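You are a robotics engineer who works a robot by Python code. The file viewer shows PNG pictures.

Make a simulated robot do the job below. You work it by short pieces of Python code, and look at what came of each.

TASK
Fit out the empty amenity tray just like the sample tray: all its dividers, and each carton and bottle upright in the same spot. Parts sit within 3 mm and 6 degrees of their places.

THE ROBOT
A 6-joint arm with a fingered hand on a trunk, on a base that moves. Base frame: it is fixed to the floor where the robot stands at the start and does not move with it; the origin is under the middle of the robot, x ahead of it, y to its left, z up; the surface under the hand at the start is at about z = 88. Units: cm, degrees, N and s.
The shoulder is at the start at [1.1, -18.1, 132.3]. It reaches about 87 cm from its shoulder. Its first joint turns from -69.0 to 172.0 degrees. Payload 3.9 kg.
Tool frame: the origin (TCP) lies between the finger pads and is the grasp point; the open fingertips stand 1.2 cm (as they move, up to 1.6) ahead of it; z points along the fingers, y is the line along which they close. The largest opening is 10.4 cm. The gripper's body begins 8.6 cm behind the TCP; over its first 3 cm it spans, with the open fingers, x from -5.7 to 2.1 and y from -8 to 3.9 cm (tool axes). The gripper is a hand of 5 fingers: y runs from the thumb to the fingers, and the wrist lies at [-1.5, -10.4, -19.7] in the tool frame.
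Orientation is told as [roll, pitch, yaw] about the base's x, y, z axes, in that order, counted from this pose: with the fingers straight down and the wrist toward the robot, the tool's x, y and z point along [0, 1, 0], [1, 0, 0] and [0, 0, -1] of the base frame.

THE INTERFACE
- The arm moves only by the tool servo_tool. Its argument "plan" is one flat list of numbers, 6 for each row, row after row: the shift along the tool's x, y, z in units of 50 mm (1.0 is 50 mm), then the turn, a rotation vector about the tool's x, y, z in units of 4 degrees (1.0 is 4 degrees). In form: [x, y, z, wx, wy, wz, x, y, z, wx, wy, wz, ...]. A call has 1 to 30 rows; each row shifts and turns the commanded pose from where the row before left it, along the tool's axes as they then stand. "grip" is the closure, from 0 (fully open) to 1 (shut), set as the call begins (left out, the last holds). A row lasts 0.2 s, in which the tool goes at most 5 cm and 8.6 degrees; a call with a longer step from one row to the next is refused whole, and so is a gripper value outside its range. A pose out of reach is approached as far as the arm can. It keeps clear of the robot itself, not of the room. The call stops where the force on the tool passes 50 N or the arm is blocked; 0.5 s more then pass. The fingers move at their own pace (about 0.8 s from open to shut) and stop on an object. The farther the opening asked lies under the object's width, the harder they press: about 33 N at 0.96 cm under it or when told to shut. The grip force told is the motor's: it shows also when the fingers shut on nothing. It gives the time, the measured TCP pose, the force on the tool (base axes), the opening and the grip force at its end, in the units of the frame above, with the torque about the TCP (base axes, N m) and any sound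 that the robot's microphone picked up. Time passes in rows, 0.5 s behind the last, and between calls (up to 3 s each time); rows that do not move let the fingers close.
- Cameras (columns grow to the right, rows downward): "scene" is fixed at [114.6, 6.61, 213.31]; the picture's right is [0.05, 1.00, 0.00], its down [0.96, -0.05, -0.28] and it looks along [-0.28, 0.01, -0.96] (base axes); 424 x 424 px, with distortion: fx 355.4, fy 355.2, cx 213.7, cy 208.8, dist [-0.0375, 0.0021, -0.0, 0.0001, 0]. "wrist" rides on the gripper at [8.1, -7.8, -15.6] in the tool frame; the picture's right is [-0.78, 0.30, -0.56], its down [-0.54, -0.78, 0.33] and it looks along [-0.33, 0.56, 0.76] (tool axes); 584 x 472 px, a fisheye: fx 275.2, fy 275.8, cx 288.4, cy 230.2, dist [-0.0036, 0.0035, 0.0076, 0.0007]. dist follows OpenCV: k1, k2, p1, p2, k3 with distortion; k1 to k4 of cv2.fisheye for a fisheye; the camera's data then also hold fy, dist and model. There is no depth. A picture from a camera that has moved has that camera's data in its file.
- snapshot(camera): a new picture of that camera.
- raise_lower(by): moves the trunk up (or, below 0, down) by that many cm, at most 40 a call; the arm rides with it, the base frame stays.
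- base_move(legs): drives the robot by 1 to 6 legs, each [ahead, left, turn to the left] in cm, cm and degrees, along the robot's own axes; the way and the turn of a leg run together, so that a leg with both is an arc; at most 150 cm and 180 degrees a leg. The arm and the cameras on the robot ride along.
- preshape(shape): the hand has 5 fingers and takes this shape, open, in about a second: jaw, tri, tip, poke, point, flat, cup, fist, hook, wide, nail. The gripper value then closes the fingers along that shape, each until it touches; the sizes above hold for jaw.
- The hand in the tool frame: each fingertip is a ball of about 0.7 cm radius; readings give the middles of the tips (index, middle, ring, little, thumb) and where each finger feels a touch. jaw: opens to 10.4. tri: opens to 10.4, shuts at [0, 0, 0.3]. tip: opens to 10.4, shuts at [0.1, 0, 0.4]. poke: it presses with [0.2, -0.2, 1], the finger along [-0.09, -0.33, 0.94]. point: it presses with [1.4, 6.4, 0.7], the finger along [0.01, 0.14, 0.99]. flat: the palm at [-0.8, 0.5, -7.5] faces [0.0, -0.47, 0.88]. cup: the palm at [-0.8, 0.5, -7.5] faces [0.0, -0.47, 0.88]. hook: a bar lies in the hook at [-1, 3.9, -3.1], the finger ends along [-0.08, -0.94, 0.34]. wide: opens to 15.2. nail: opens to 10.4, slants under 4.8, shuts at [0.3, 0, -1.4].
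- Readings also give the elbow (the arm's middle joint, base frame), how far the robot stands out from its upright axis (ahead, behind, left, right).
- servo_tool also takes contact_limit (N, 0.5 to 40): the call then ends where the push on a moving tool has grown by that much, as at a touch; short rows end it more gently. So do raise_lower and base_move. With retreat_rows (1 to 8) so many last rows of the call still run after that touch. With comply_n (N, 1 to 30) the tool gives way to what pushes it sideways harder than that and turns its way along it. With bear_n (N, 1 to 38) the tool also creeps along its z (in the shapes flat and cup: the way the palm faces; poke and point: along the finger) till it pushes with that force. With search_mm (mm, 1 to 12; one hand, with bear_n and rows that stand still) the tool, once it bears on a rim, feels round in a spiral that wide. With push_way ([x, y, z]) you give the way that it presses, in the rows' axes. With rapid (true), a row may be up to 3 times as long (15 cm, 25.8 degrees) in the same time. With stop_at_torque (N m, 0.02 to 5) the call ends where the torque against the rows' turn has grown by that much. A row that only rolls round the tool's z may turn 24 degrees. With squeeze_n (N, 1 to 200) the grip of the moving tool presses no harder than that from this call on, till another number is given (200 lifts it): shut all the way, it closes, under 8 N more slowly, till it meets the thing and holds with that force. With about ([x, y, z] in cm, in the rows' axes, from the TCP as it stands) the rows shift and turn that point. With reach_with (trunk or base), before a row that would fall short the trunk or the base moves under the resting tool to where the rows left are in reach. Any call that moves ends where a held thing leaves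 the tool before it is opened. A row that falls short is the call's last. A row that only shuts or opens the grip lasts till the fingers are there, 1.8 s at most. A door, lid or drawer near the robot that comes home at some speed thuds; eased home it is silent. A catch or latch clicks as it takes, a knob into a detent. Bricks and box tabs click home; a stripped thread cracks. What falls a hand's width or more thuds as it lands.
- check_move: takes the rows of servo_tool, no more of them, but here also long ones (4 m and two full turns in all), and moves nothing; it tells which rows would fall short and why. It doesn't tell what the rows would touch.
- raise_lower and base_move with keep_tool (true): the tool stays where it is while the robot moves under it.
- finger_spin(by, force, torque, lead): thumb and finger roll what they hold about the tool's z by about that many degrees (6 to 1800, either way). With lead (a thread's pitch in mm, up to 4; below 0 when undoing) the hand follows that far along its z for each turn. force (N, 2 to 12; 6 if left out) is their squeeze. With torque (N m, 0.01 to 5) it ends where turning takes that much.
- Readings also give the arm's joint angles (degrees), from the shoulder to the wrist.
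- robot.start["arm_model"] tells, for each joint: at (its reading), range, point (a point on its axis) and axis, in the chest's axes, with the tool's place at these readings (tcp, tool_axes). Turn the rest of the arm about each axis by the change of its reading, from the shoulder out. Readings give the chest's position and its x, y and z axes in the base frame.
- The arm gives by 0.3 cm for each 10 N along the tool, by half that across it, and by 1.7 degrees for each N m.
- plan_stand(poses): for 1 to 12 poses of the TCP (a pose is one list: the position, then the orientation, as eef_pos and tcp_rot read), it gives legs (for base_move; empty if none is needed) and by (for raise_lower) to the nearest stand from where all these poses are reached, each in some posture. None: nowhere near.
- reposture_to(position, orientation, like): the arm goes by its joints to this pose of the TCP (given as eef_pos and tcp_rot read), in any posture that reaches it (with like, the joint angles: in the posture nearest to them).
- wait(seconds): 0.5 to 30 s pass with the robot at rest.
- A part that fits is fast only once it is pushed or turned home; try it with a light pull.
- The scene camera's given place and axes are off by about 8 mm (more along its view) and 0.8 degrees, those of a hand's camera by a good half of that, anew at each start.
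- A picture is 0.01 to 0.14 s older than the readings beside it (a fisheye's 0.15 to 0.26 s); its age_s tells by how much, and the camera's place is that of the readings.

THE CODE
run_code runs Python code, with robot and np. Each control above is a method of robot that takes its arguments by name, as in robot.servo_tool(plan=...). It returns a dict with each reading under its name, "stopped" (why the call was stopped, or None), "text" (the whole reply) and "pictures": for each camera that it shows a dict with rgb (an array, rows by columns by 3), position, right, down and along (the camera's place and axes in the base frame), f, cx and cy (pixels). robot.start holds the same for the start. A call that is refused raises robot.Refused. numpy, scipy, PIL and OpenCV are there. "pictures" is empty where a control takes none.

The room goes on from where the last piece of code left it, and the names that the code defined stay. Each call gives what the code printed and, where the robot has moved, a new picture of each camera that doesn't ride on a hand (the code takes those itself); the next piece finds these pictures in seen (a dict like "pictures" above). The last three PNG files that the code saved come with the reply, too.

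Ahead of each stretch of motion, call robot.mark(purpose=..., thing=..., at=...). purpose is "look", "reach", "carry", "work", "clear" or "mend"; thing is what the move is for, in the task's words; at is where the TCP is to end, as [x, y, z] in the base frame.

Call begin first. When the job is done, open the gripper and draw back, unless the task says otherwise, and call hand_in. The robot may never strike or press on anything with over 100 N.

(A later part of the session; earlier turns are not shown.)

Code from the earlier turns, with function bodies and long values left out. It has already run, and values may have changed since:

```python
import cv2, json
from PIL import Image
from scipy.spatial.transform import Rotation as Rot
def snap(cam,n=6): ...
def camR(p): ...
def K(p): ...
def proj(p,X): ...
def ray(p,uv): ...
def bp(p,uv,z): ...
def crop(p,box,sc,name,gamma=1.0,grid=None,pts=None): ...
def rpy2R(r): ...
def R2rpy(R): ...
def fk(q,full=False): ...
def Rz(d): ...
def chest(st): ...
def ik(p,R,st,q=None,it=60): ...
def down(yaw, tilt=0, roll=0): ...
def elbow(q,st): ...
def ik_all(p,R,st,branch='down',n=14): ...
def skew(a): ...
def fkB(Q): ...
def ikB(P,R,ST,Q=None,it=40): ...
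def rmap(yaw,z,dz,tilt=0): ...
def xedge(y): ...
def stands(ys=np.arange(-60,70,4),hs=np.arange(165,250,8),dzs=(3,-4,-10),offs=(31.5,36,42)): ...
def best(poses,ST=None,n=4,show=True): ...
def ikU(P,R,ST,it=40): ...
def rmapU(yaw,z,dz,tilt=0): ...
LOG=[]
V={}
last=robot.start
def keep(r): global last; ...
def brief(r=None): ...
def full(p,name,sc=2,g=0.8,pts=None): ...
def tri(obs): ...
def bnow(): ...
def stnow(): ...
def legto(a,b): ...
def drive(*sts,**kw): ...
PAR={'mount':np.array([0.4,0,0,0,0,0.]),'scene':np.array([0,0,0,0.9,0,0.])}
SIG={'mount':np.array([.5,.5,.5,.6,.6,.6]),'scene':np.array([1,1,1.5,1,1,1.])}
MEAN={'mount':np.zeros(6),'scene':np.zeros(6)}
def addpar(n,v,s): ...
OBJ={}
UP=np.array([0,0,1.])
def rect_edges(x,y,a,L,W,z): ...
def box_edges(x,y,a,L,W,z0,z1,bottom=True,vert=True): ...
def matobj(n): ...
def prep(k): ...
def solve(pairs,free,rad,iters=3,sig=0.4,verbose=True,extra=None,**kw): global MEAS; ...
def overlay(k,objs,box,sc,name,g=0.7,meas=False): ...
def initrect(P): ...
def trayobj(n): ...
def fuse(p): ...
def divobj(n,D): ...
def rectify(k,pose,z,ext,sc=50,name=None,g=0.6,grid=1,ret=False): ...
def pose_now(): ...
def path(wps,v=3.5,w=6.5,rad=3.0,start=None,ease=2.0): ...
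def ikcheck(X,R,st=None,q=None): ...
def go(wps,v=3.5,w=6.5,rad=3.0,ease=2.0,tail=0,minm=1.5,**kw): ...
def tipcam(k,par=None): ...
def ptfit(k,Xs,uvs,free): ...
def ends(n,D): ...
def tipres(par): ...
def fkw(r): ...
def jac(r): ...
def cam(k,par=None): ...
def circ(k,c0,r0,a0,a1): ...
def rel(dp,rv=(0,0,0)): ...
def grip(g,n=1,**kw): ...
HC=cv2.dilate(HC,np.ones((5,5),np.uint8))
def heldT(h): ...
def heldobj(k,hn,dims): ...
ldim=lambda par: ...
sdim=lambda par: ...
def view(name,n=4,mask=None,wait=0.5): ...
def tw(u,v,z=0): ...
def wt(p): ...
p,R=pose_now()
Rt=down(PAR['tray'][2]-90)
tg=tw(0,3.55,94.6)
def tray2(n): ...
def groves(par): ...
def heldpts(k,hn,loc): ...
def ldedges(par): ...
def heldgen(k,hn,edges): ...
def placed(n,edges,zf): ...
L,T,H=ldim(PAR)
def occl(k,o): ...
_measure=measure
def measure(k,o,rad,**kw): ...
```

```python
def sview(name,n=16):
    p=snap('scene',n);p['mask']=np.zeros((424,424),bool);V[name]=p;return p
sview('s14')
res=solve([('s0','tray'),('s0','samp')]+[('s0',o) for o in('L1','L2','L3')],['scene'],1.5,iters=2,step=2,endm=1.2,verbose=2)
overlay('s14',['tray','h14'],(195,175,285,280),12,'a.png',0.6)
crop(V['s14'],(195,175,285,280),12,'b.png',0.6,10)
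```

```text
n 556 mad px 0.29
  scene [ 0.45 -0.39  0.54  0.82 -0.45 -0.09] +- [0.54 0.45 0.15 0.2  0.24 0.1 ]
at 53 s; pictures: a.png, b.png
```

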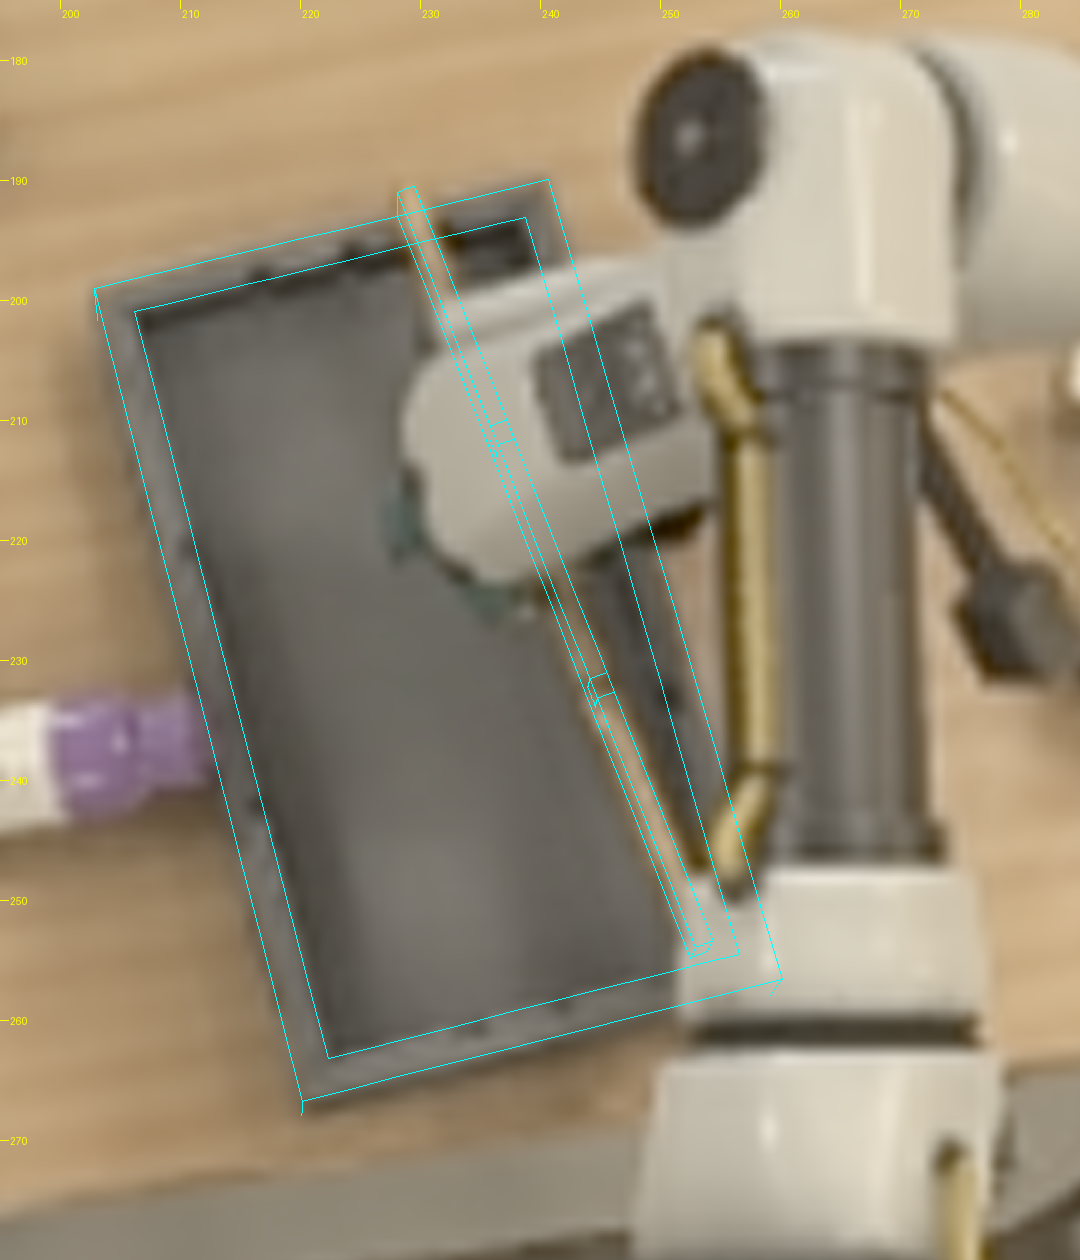

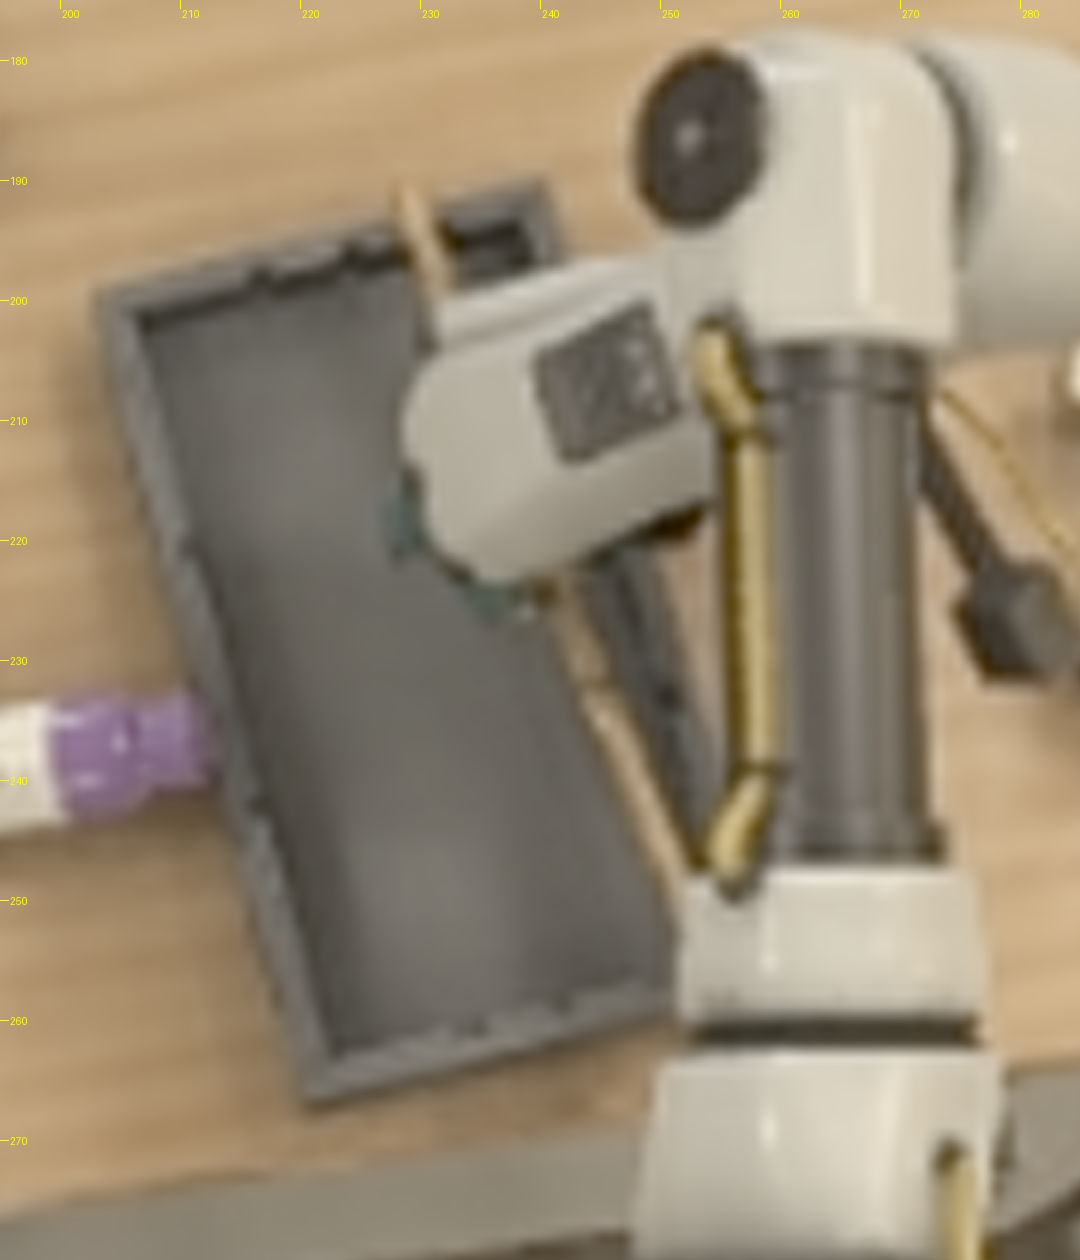

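```python
def toolfor(k,h,pos,Ro):
    t,Rl=heldT(h);Rt=Ro@Rl.T;pt=np.array(pos)-Rt@t;c=cam(k)
    return rel(c['R'].T@(pt-c['tcp']),np.degrees(Rot.from_matrix(c['R'].T@Rt).as_rotvec()))
def heldrep(k,h,dims):
    t,Rl=heldT(h);c=cam(k);L,T,H=dims;Rw=c['R']@Rl;P=np.array([[L/2,0,-H],[-L/2,0,-H],[0,0,0],[0,0,-H]])@Rw.T+c['tcp']+c['R']@t
    P=np.array([wt(p) for p in P]);P[:,2]-=PAR['trayD'][2];print('  +end',P[0],' -end',P[1],' top',P[2],' bottom',P[3]);return P
heldrep('w14',PAR['h'],ldim(PAR))
h=PAR['h'].copy();h[4]+=0.6;h[5]-=0.25
Rtr=Rz(PAR['tray'][2]);H=ldim(PAR)[2]
go([toolfor('w14',h,tw(0,3.55,PAR['trayD'][2]+H+0.45),Rtr)],v=1,w=2.5)
def chk(k,edges=ldedges,dims=ldim,rad=1.5,extra_pairs=()):
    view(k,mask=HC);OBJ['h'+k]=heldgen(k,'h',edges)
    solve([(k,'h'+k)],['h'],rad,iters=3,step=3,endm=1.5,verbose=2);V[k]['occ']=occl(k,'h'+k)
    SIG['v_'+k][:]=[.3,.3,.3,.1,.1,.5]
    solve([(k,'tray')]+[(k,o) for o in extra_pairs],['v_'+k],2,iters=3,step=3,endm=1.5,verbose=2);return heldrep(k,PAR['h'],dims(PAR))
P=chk('w16');sview('s16')
overlay('w16',['tray','grv','hw16'],(85,110,395,385),5,'a.png',0.55)
overlay('s16',['tray','grv','hw16'],(195,175,285,280),12,'b.png',0.6)
```

```text
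+end [11.42  4.82  0.91]  -end [-11.98   2.4    1.73]  top [-0.18  3.5   3.78]  bottom [-0.28  3.61  1.32]
t 54.3 pos [83.34, 16.96, 93.67] rot [1.3, -2.8, -84.5] F [-0.5, -0.3, -0.6] M [-0.04, 0.0, -0.04] gap 0.0 gf 19.6 q [21.9, 51.8, 0.0, 62.4, 86.2, -100.1, -94.6] base [134.18, -20.65, -162.8]  
   rows 5 margin 12 off [0.08 0.04 0.06] [-0.29  0.34 -0.07]
n 182 mad px 0.10
  h [ 0.07 -0.19 -0.72  2.55 -2.26 -5.35] +- [0.02 0.04 0.1  0.24 0.64 0.28]
n 374 mad px 0.14
  v_w16 [-0.09 -0.1  -0.04 -0.01 -0.03  0.  ] +- [0.01 0.01 0.02 0.08 0.07 0.04]
  +end [11.73  3.38  0.17]  -end [-11.8    3.66   0.61]  top [0.01 3.53 2.85]  bottom [-0.04  3.52  0.39]
at 55 s; pictures: scene, a.png, b.png
```

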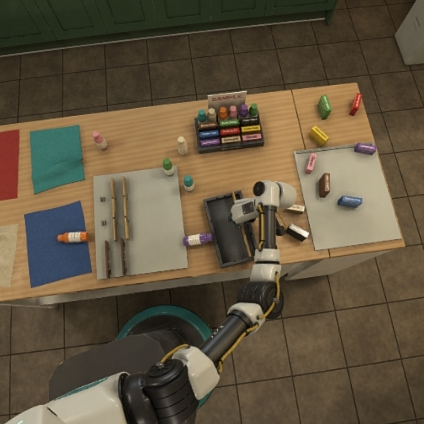

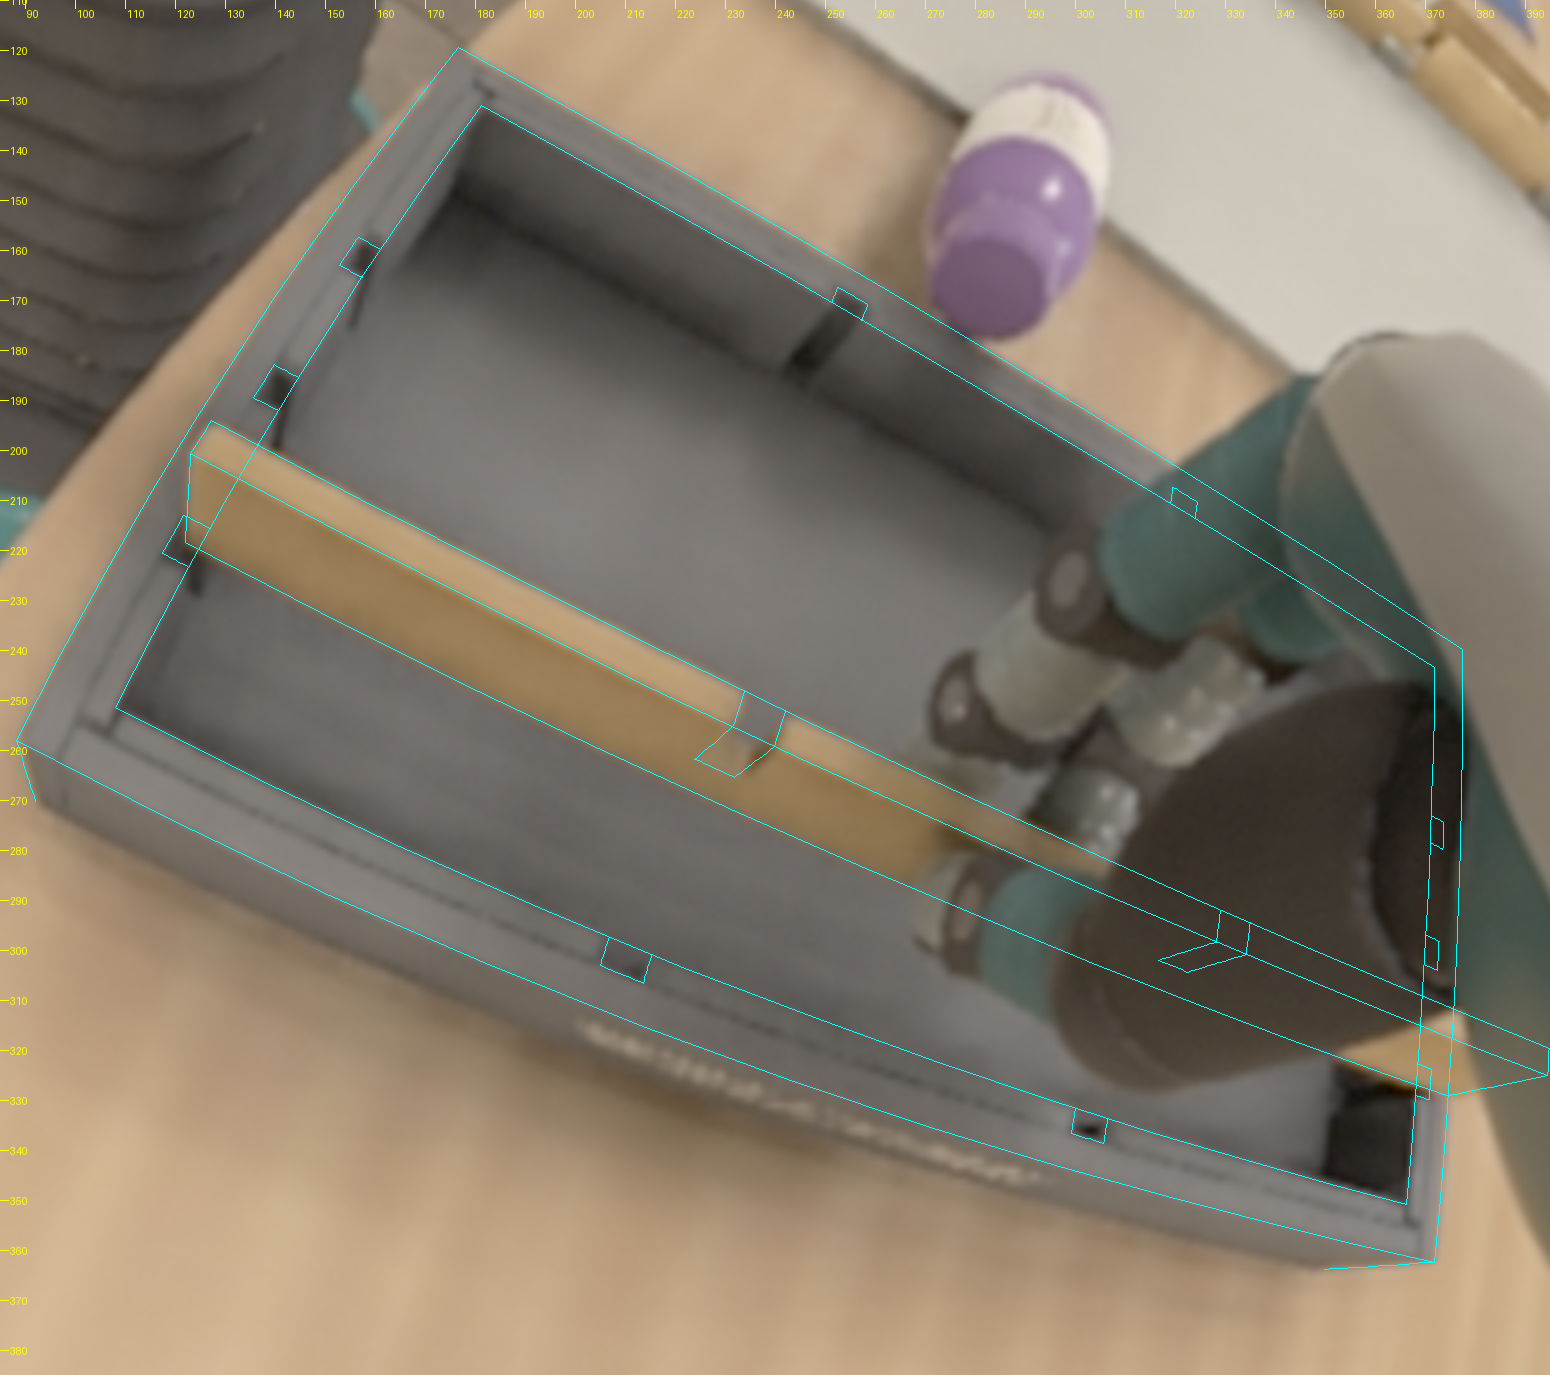

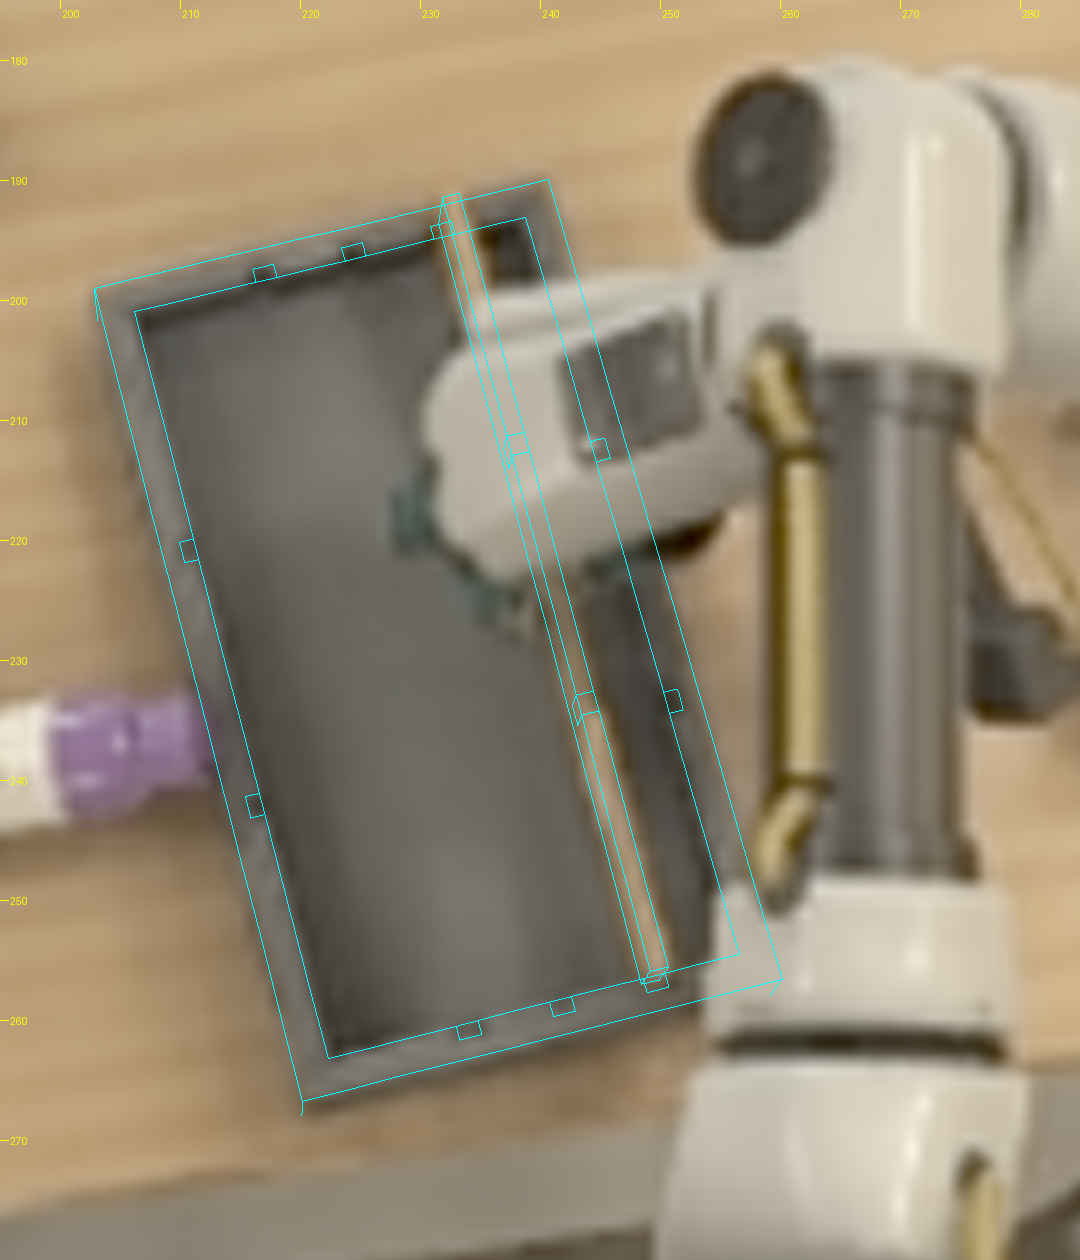

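```python
def sline(k,v0,z,us):
    o,u,v=rectify(k,PAR['tray'],z,(-13,13,v0-1.3,v0+1.3),20,g=2.2,ret=True);out=[]
    for a,b in us:
        pr=o[:,(u>a)&(u<b)].mean(1);w=pr[:,0]-pr[:,2];w=np.clip(w-0.35*w.max(),0,None);out.append(((a+b)/2,round(float((w*v).sum()/w.sum()),2)))
    return out
print(sline('s16',3.55,PAR['trayD'][2]+2.7,[(-10.8,-10),(-10,-9.3),(1,3),(4.5,6.5),(6.5,8.5),(8.5,11)]))
def sgr(k):
    o,u,v=rectify(k,PAR['tray'],PAR['trayD'][2],(-13.5,13.5,-8,8),20,g=1,ret=True);o=o.mean(2)
    for s in(1,-1):
        pr=o[:,np.abs(u-s*11.8)<0.15].mean(1);r=[]
        for g in PAR['grv'][:3]:
            m=np.abs(v-g)<0.8;w=np.clip(np.percentile(pr[m],70)-pr[m],0,None);r.append(round(float((w*v[m]).sum()/w.sum()),2))
        print(s,r)
    for a,b in((-10,-5),(5,10)):
        pr=o[:,(u>a)&(u<b)].mean(1);g=np.abs(np.gradient(pr));print([round(float((g[m]**3*v[m]).sum()/(g[m]**3).sum()),2) for m in(np.abs(v-7.1)<.5,np.abs(v+7.1)<.5)])
sgr('s0');sgr('w10')
```

```text
[(-10.4, 3.63), (-9.65, 3.62), (2.0, 3.4), (5.5, 3.34), (7.5, 3.33), (9.75, 3.34)]
1 [3.62, 0.82, -1.85]
-1 [3.5, 0.75, -2.15]
[7.07, -7.17]
[7.07, -7.05]
1 [3.56, 0.77, -2.06]
-1 [3.55, 0.76, -2.05]
[6.9, -7.46]
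[6.67, -6.98]
at 55 s; pictures: none, as the robot has not moved
```

```python
h=PAR['h'].copy();h[4]+=0.3
zt=PAR['trayD'][2]
a=toolfor('w16',h,tw(0.02,3.57,zt+H+0.3),Rtr);b=toolfor('w16',h,tw(0.02,3.57,zt+H-0.9),Rtr)
go([a],v=0.5,w=1,ease=1,tail=1)
go([b],v=0.25,w=1,ease=0.5,contact_limit=2.5)
P=chk('w17');print(last['text'])
overlay('w17',['tray','grv','hw17'],(85,110,395,385),5,'a.png',0.55)
```

```text
t 55.9 pos [83.25, 17.07, 93.74] rot [2.0, -2.6, -84.1] F [-0.6, 0.6, 0.0] M [0.01, -0.02, -0.03] gap 0.0 gf 20.5 q [23.3, 51.1, 0.0, 61.1, 84.7, -101.5, -95.2] base [134.18, -20.65, -162.8]  
   rows 4 margin 13 off [-0.05  0.02  0.16] [-0.16  0.03 -0.2 ]
t 57.0 pos [83.27, 16.91, 93.39] rot [1.9, -2.4, -84.1] F [0.3, 0.4, 0.2] M [-0.02, -0.02, 0.01] gap 0.0 gf 20.3 q [23.4, 50.8, 0.0, 60.4, 84.3, -101.4, -95.8] base [134.18, -20.65, -162.8] STOP stopped in row 3: the force on the tool changed by as much as was asked; the commanded pose now lies on the row's line, as far along as the tool got
   rows 6 margin 13 off [-0.03 -0.14  1.01] [ 0.02  0.15 -0.21]
n 66 mad px 0.58
  h [ 0.06  0.07 -0.68  3.71 -0.68 -7.33] +- [0.03 0.07 0.14 0.59 1.18 0.55]
n 383 mad px 0.15
  v_w17 [-0.02  0.06 -0.07  0.08  0.05 -0.47] +- [0.01 0.01 0.02 0.08 0.07 0.04]
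  +end [11.84  3.79  0.28]  -end [-11.68   3.03  -0.19]  top [0.03 3.36 2.51]  bottom [0.08 3.41 0.04]
clock: 57.6
eef_pos: [83.31, 16.93, 93.42]
tcp_rot: [2.0, -2.6, -83.6]
contact_force: [0.2, 0.0, -0.1]
mean force: [0.36, 0.18, 0.06]
moment: [-0.02, 0.02, -0.01]
finger_gap: 0.0
grasp_force: 20.3
shape: tri
fingertips: [[0.91, 0.42, 0.38], [-0.76, 0.6, 0.35], [-2.46, -0.51, -6.6], [-3.71, -0.52, -7.01], [0.18, -0.86, 0.3]]
touch: [[0.88, 0.02, 0.3], [-0.87, 0.14, 0.31], -, -, [0.21, -0.58, 0.26]]
joint angles: [23.9, 50.5, 0.0, 60.1, 83.8, -101.9, -96.1]
elbow: [109.87, 17.7, 116.95]
trunk travel left (down, up): [-45.3, 0.4]
robot x, y, heading: [134.18, -20.65, -162.8]
stands out: [44.6, 31.7, 29.5, 67.8]
chest position: [136.85, -19.28, 134.89]
chest axes: [[-0.9568, -0.2907, -0.0006], [0.2907, -0.9568, 0.0042], [-0.0018, 0.0038, 1.0]]
at 58 s; pictures: scene, a.png
```

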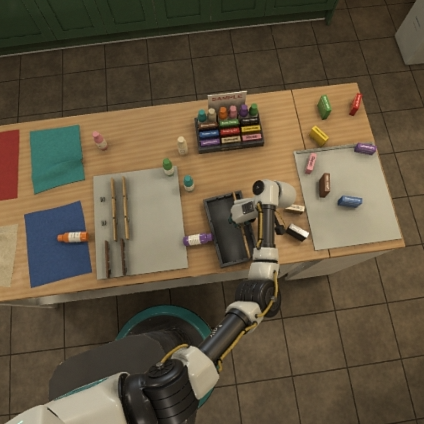

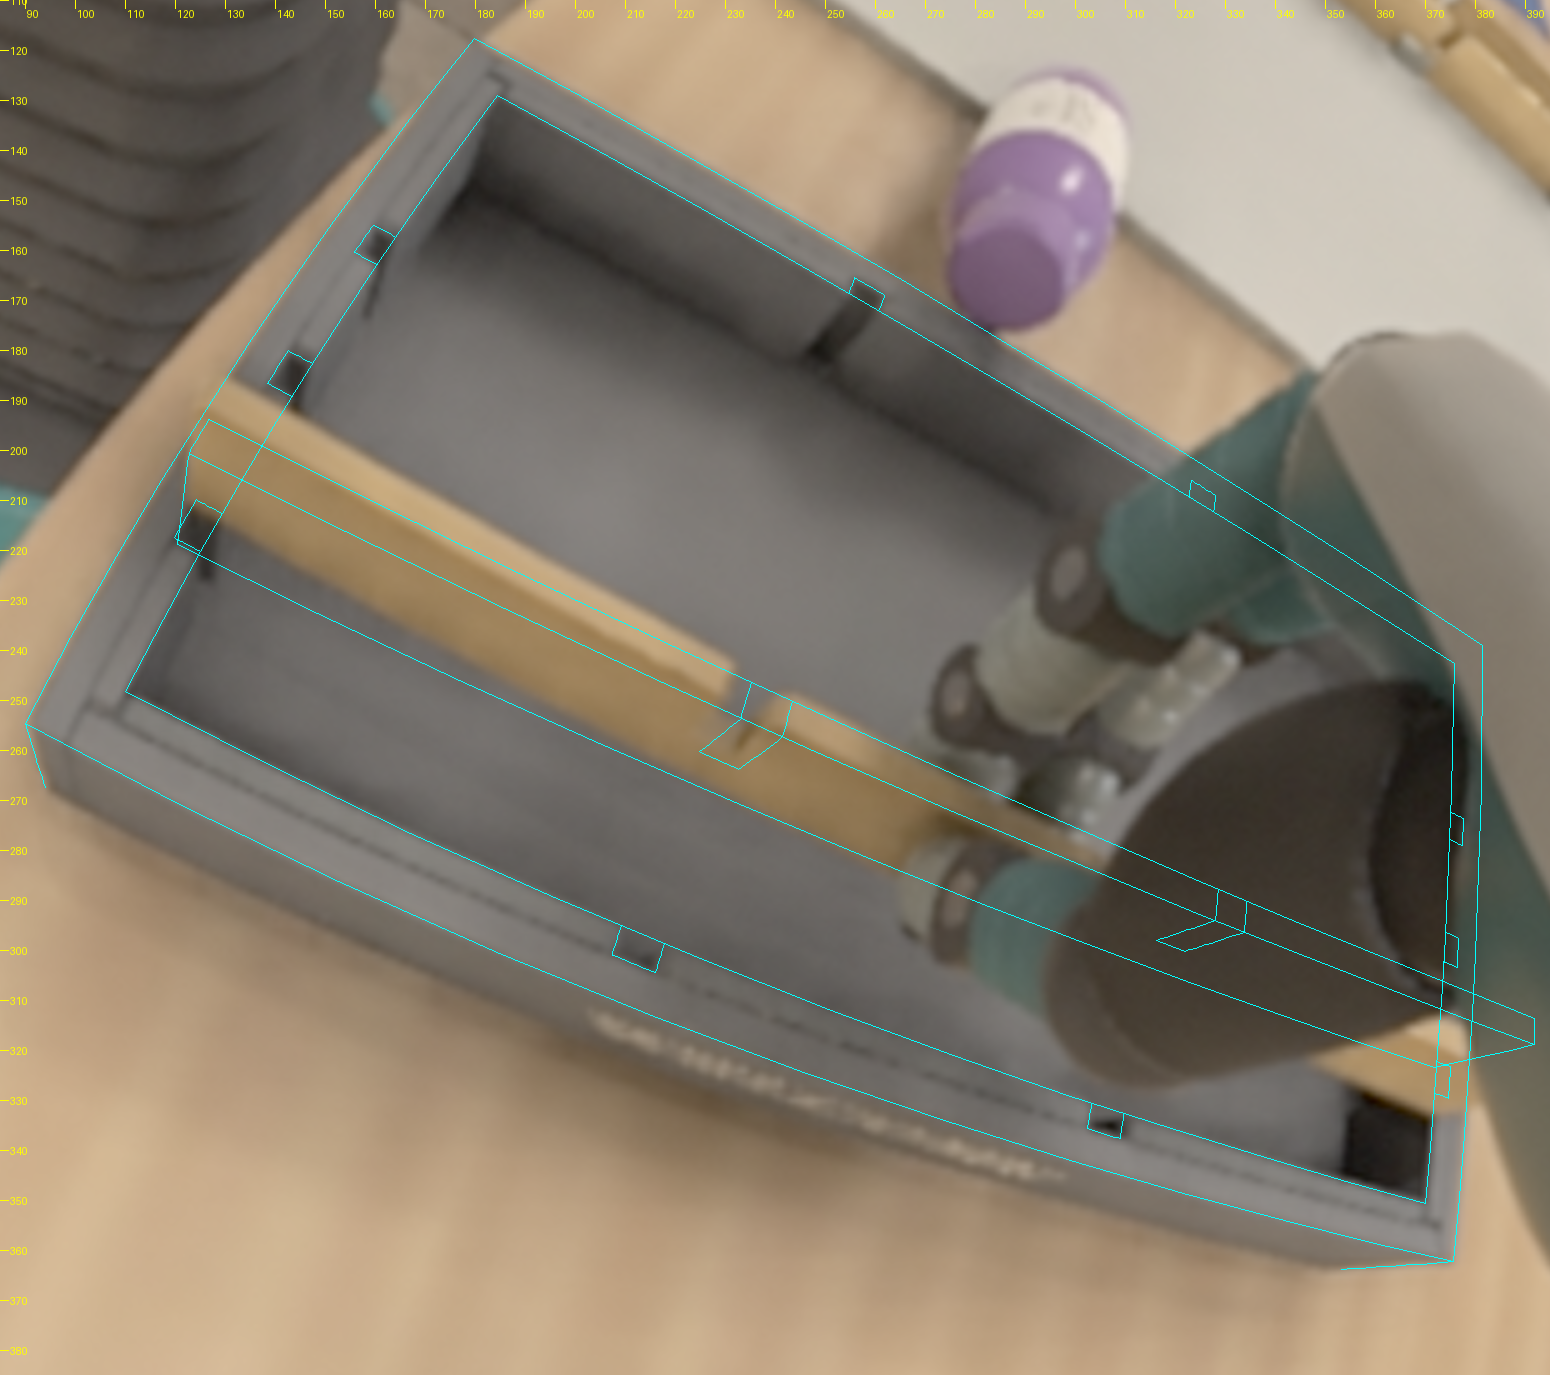

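```python
crop(V['w17'],(105,170,165,235),14,'b.png',0.55,10)
PAR['h'][:]=[0.1,-0.1,-0.7,2.5,-2,-3]
ptfit('w17',heldpts('w17','h',[[L/2,-T/2,0],[L/2,T/2,-H],[-L/2,T/2,-H],[4.24,-T/2,0]]),np.array([(131,185.3),(125.5,210.3),(374,333.5),(232,242.3)]),['h'])
solve([('w17','hw17')],['h'],1.5,iters=3,step=3,endm=1.5,verbose=2);V['w17']['occ']=occl('w17','hw17')
P=heldrep('w17',PAR['h'],ldim(PAR))
overlay('w17',['tray','grv','hw17'],(85,110,395,385),5,'a.png',0.55)
sview('s17');print(sline('s17',3.55,PAR['trayD'][2]+2.5,[(-10.8,-10),(-10,-9.3),(1,3),(4.5,6.5),(6.5,8.5),(8.5,11)]))
view('w18',mask=HC,wait=0);print(np.abs(V['w18']['rgb']-V['w17']['rgb'])[190:290,115:270].max())
```

```text
[('h', array([ 0.3 , -0.03, -0.63,  3.15, -3.54, -2.16]))] [ 0.   0.1 -0.1 -0.2 -0.1 -0.   0.1  0.1]
n 185 mad px 0.10
  h [ 0.33 -0.1  -0.77  4.59 -1.81 -3.12] +- [0.02 0.03 0.06 0.26 0.33 0.16]
  +end [12.08  3.11  0.15]  -end [-11.44   4.08   0.11]  top [0.31 3.51 2.6 ]  bottom [0.32 3.6  0.13]
[(-10.4, 3.83), (-9.65, 3.81), (2.0, 3.3), (5.5, 3.22), (7.5, 3.14), (9.75, 3.09)]
2.75
at 58 s; pictures: b.png, a.png
```

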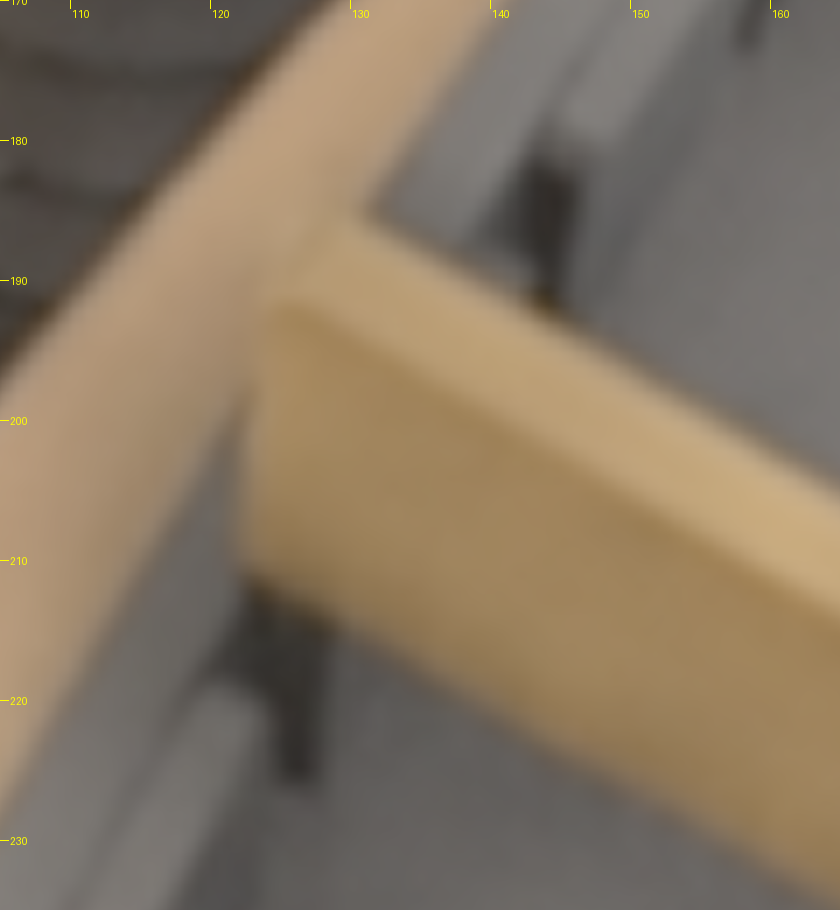

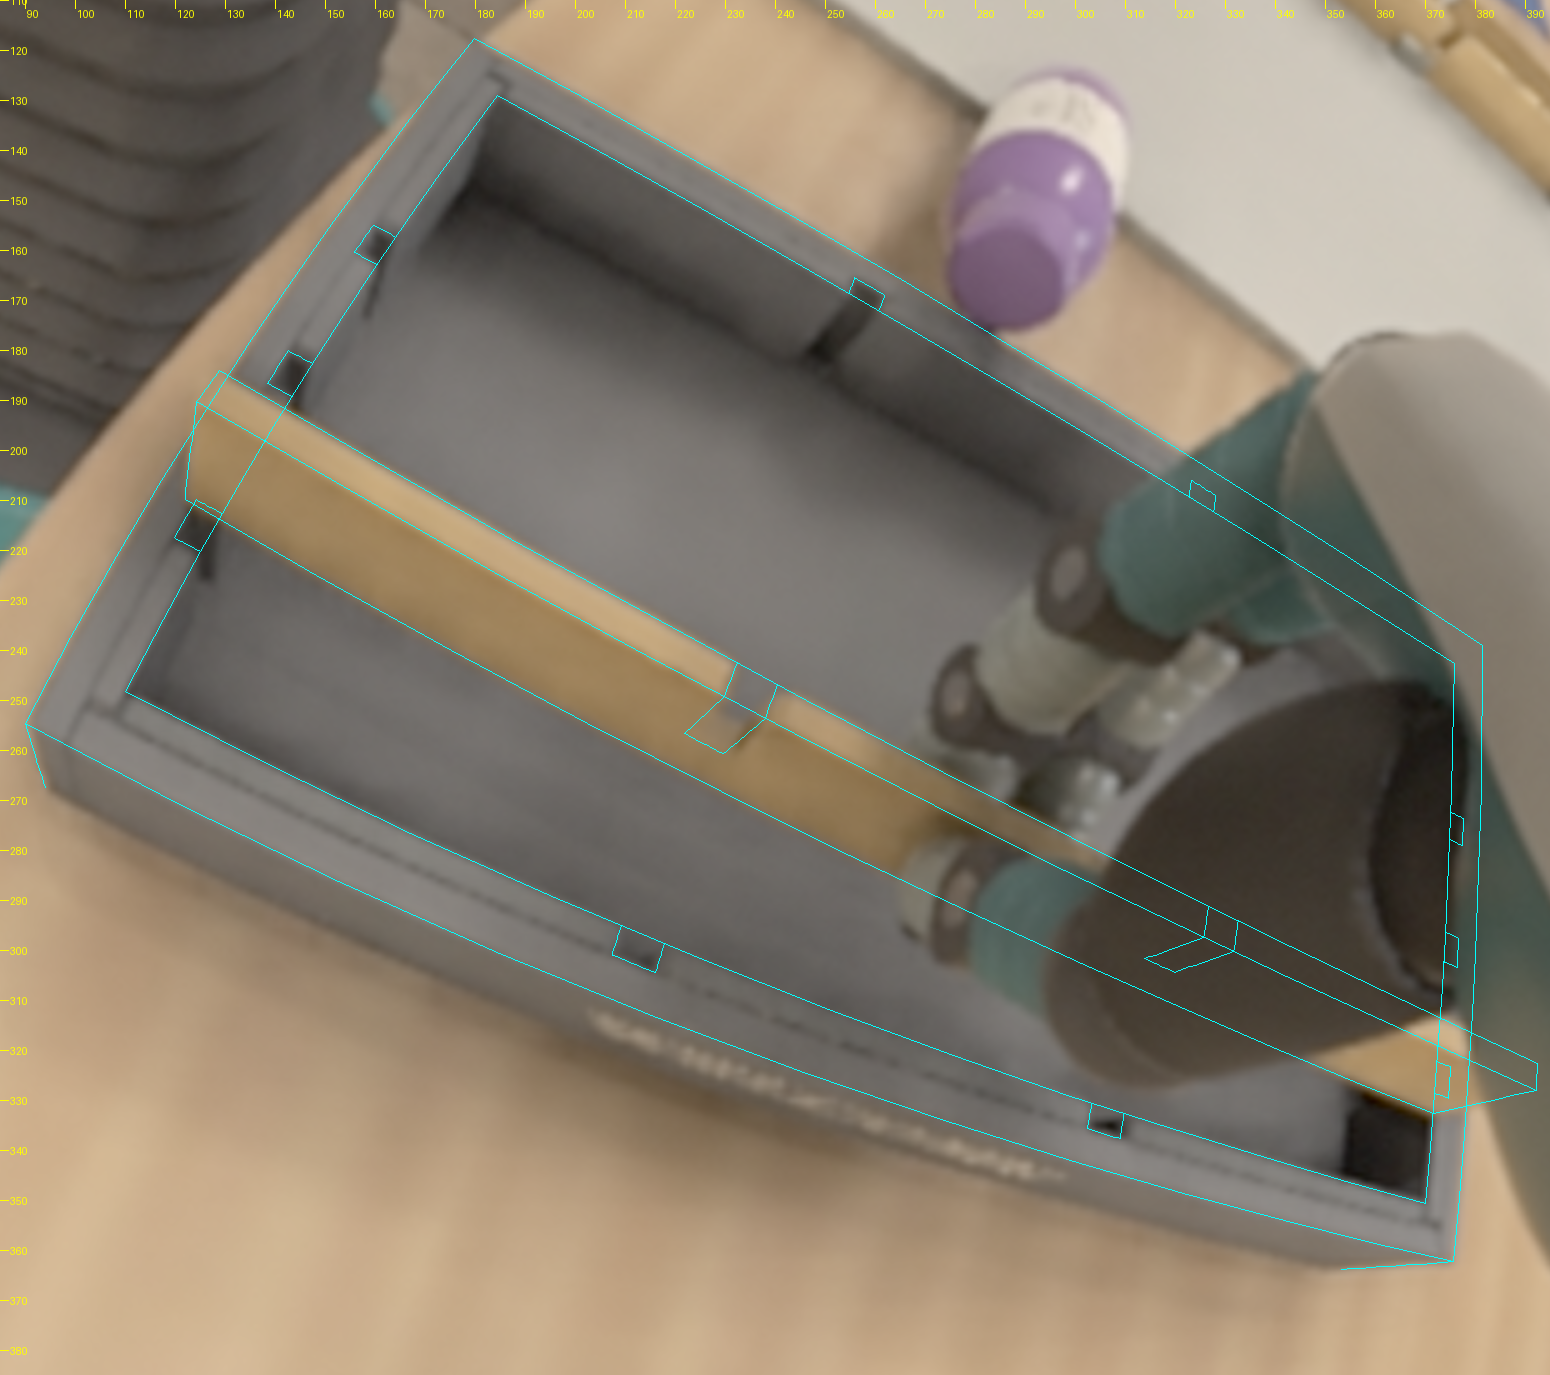

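```python
for r in LOG[-14:]: print(r['clock'],r['eef_pos'],r['fingertips'][0],r['fingertips'][1],r['fingertips'][4],r['grasp_force'],r.get('mean force'),r['moment'])
for k in('w13','w14','w16','w17'): print(k)
ims=[crop(V[k],(240,215,350,320),6,None,0.6,10) for k in('w13','w14','w16','w17')]
I=Image.new('RGB',(1320,1260))
for i,m in enumerate(ims): I.paste(m,((i%2)*660,(i//2)*630))
I.save('a.png')
```

```text
41.5 [74.61, -32.63, 94.91] [0.82, 2.16, 0.4] [-0.93, 2.21, 0.37] [0.01, -2.17, 0.32] 0.0 None [0.01, -0.02, 0.0]
42.8 [74.65, -32.58, 90.57] [0.82, 2.16, 0.4] [-0.93, 2.21, 0.37] [0.01, -2.17, 0.32] 0.0 None [0.0, 0.04, -0.05]
44.5 [74.67, -32.56, 90.55] [1.13, 0.52, 0.41] [-0.81, 0.62, 0.33] [0.0, -0.96, 0.24] 20.4 [0.15, -0.05, -0.06] [-0.05, 0.03, -0.08]
45.7 [74.7, -32.56, 92.15] [1.3, 0.29, 0.32] [-1.15, 0.47, 0.32] [-0.01, -0.99, 0.33] 19.6 None [-0.03, -0.04, -0.07]
50.7 [83.08, 16.83, 94.43] [0.91, 0.34, 0.39] [-1.07, 0.51, 0.28] [-0.13, -0.98, 0.36] 20.2 None [-0.02, 0.04, 0.02]
51.2 [83.07, 16.82, 94.44] [0.91, 0.34, 0.39] [-1.07, 0.51, 0.28] [-0.13, -0.98, 0.36] 19.5 [0.38, 0.08, -0.29] [-0.01, -0.01, 0.03]
51.7 [83.07, 16.81, 94.44] [0.91, 0.34, 0.39] [-1.07, 0.51, 0.28] [-0.13, -0.98, 0.36] 19.8 [0.07, 0.02, -0.22] [-0.02, 0.01, 0.02]
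52.2 [83.07, 16.82, 94.43] [0.91, 0.34, 0.39] [-1.07, 0.51, 0.28] [-0.13, -0.98, 0.36] 20.4 [-0.03, -0.38, -0.43] [0.01, 0.0, 0.02]
52.8 [83.07, 16.82, 94.44] [0.91, 0.34, 0.39] [-1.07, 0.51, 0.28] [-0.13, -0.98, 0.36] 19.7 [0.27, 0.1, -0.31] [-0.01, -0.02, 0.01]
54.3 [83.34, 16.96, 93.67] [1.08, 0.27, 0.32] [-1.07, 0.51, 0.28] [-0.13, -0.98, 0.36] 19.6 None [-0.04, 0.0, -0.04]
54.8 [83.3, 16.97, 93.67] [1.08, 0.27, 0.32] [-1.07, 0.51, 0.28] [-0.13, -0.98, 0.36] 20.2 [0.11, -0.08, -0.02] [-0.02, 0.03, 0.0]
55.9 [83.25, 17.07, 93.74] [0.91, 0.32, 0.44] [-0.9, 0.55, 0.44] [-0.02, -0.94, 0.24] 20.5 None [0.01, -0.02, -0.03]
57.0 [83.27, 16.91, 93.39] [0.98, 0.37, 0.45] [-0.76, 0.6, 0.35] [0.18, -0.86, 0.3] 20.3 None [-0.02, -0.02, 0.01]
57.6 [83.31, 16.93, 93.42] [0.91, 0.42, 0.38] [-0.76, 0.6, 0.35] [0.18, -0.86, 0.3] 20.3 [0.36, 0.18, 0.06] [-0.02, 0.02, -0.01]
w13
w14
w16
w17
at 58 s; pictures: a.png
```

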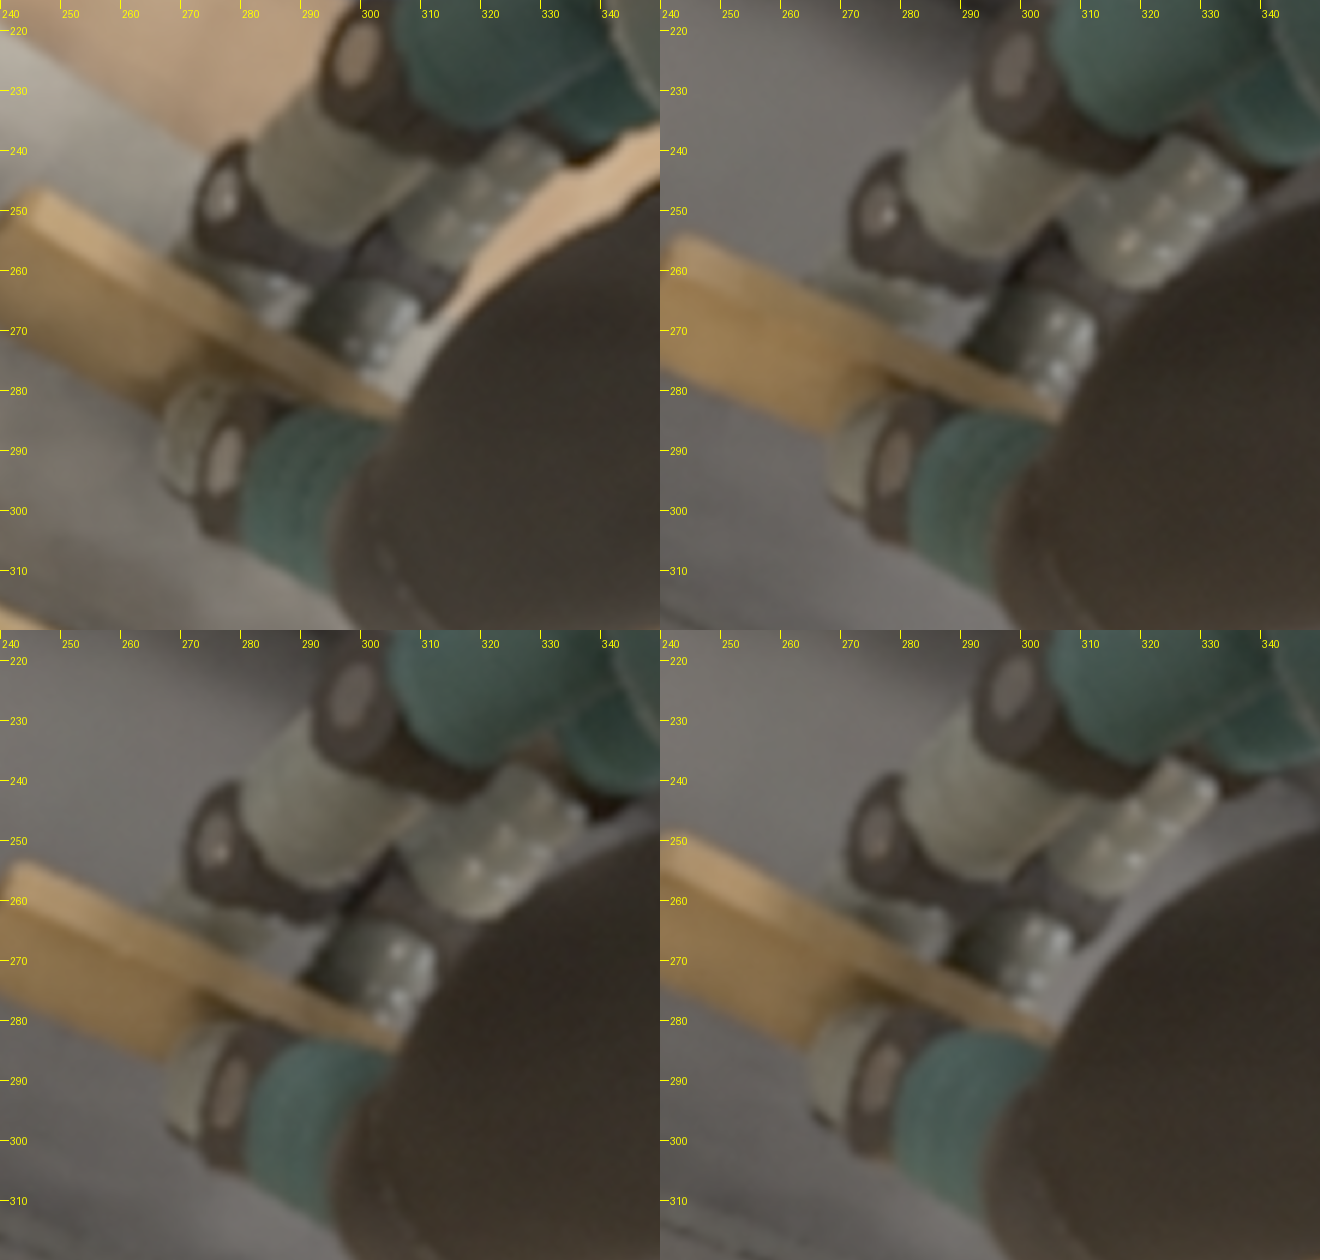

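```python
def hfit(k,edges=ldedges,rad=2.0,verbose=False):
    OBJ['h'+k]=heldgen(k,'h',edges);res=solve([(k,'h'+k)],['h'],rad,iters=3,step=3,endm=1.5,verbose=verbose);r=res[k,'h'+k]
    print(k,'h',PAR['h'],'n',len(r),'mad %.2f'%np.median(np.abs(r)));return PAR['h'].copy()
for i in range(3):
    view('t%d'%i,mask=HC,wait=0.7,n=2);hfit('t%d'%i);print(last['clock'],last['fingertips'][0],last['fingertips'][1],last['fingertips'][4],last['mean force'])
```

```text
t0 h [ 0.25 -0.02 -0.64  4.91 -1.07 -4.5 ] n 181 mad 0.11
58.3 [0.99, 0.42, 0.44] [-0.72, 0.61, 0.3] [0.18, -0.86, 0.3] [-0.17, 0.19, 0.06]
t1 h [ 0.32 -0.12 -0.82  4.4  -0.49 -4.78] n 185 mad 0.13
59.0 [0.99, 0.42, 0.44] [-0.66, 0.55, 0.33] [0.07, -0.85, 0.33] [-0.06, -0.08, -0.31]
t2 h [ 0.34 -0.09 -0.73  4.89 -0.33 -4.81] n 186 mad 0.10
59.7 [0.99, 0.42, 0.44] [-0.66, 0.55, 0.33] [0.07, -0.85, 0.33] [0.06, 0.2, -0.17]
at 60 s; pictures: scene
```

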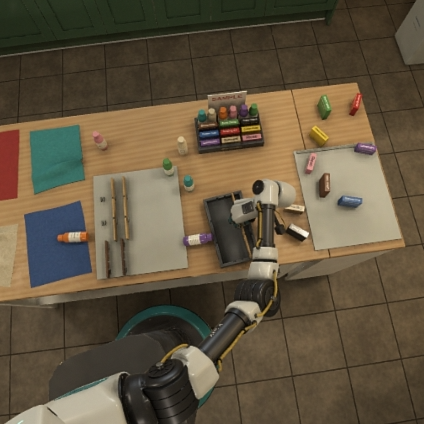

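```python
for i in range(3,7):
    view('t%d'%i,mask=HC,wait=0.7,n=2);hfit('t%d'%i);print(last['clock'],last['fingertips'][0],last['fingertips'][1],last['fingertips'][4],last['mean force'])
P=chk('w19')
overlay('w19',['tray','grv','hw19'],(85,110,395,385),5,'a.png',0.55)
```

```text
t3 h [ 0.31 -0.14 -0.8   4.23 -0.25 -5.09] n 188 mad 0.10
60.4 [0.99, 0.42, 0.44] [-0.69, 0.6, 0.29] [0.1, -0.95, 0.33] [-0.22, 0.14, -0.18]
t4 h [ 0.3  -0.15 -0.82  4.16 -0.18 -5.09] n 188 mad 0.11
61.1 [0.99, 0.42, 0.44] [-0.69, 0.6, 0.29] [0.1, -0.95, 0.33] [-0.11, 0.1, -0.01]
t5 h [ 0.29 -0.13 -0.77  4.33 -1.55 -4.66] n 185 mad 0.10
61.8 [0.86, 0.42, 0.37] [-0.69, 0.6, 0.29] [0.12, -0.91, 0.26] [-0.47, -0.35, -0.22]
t6 h [ 0.28 -0.13 -0.78  4.32 -1.53 -4.68] n 186 mad 0.12
62.5 [1.14, 0.3, 0.32] [-0.69, 0.6, 0.29] [0.21, -1.05, 0.31] [-0.01, 0.28, -0.16]
n 126 mad px 0.12
  h [ 0.31 -0.18 -0.79  4.09 -3.54 -4.76] +- [0.02 0.04 0.08 0.33 0.48 0.21]
n 382 mad px 0.14
  v_w19 [-0.07 -0.02 -0.07 -0.   -0.01  0.04] +- [0.01 0.01 0.02 0.08 0.07 0.04]
  +end [11.92  3.55 -0.18]  -end [-11.61   3.67   0.47]  top [0.22 3.54 2.61]  bottom [0.16 3.61 0.14]
at 63 s; pictures: scene, a.png
```

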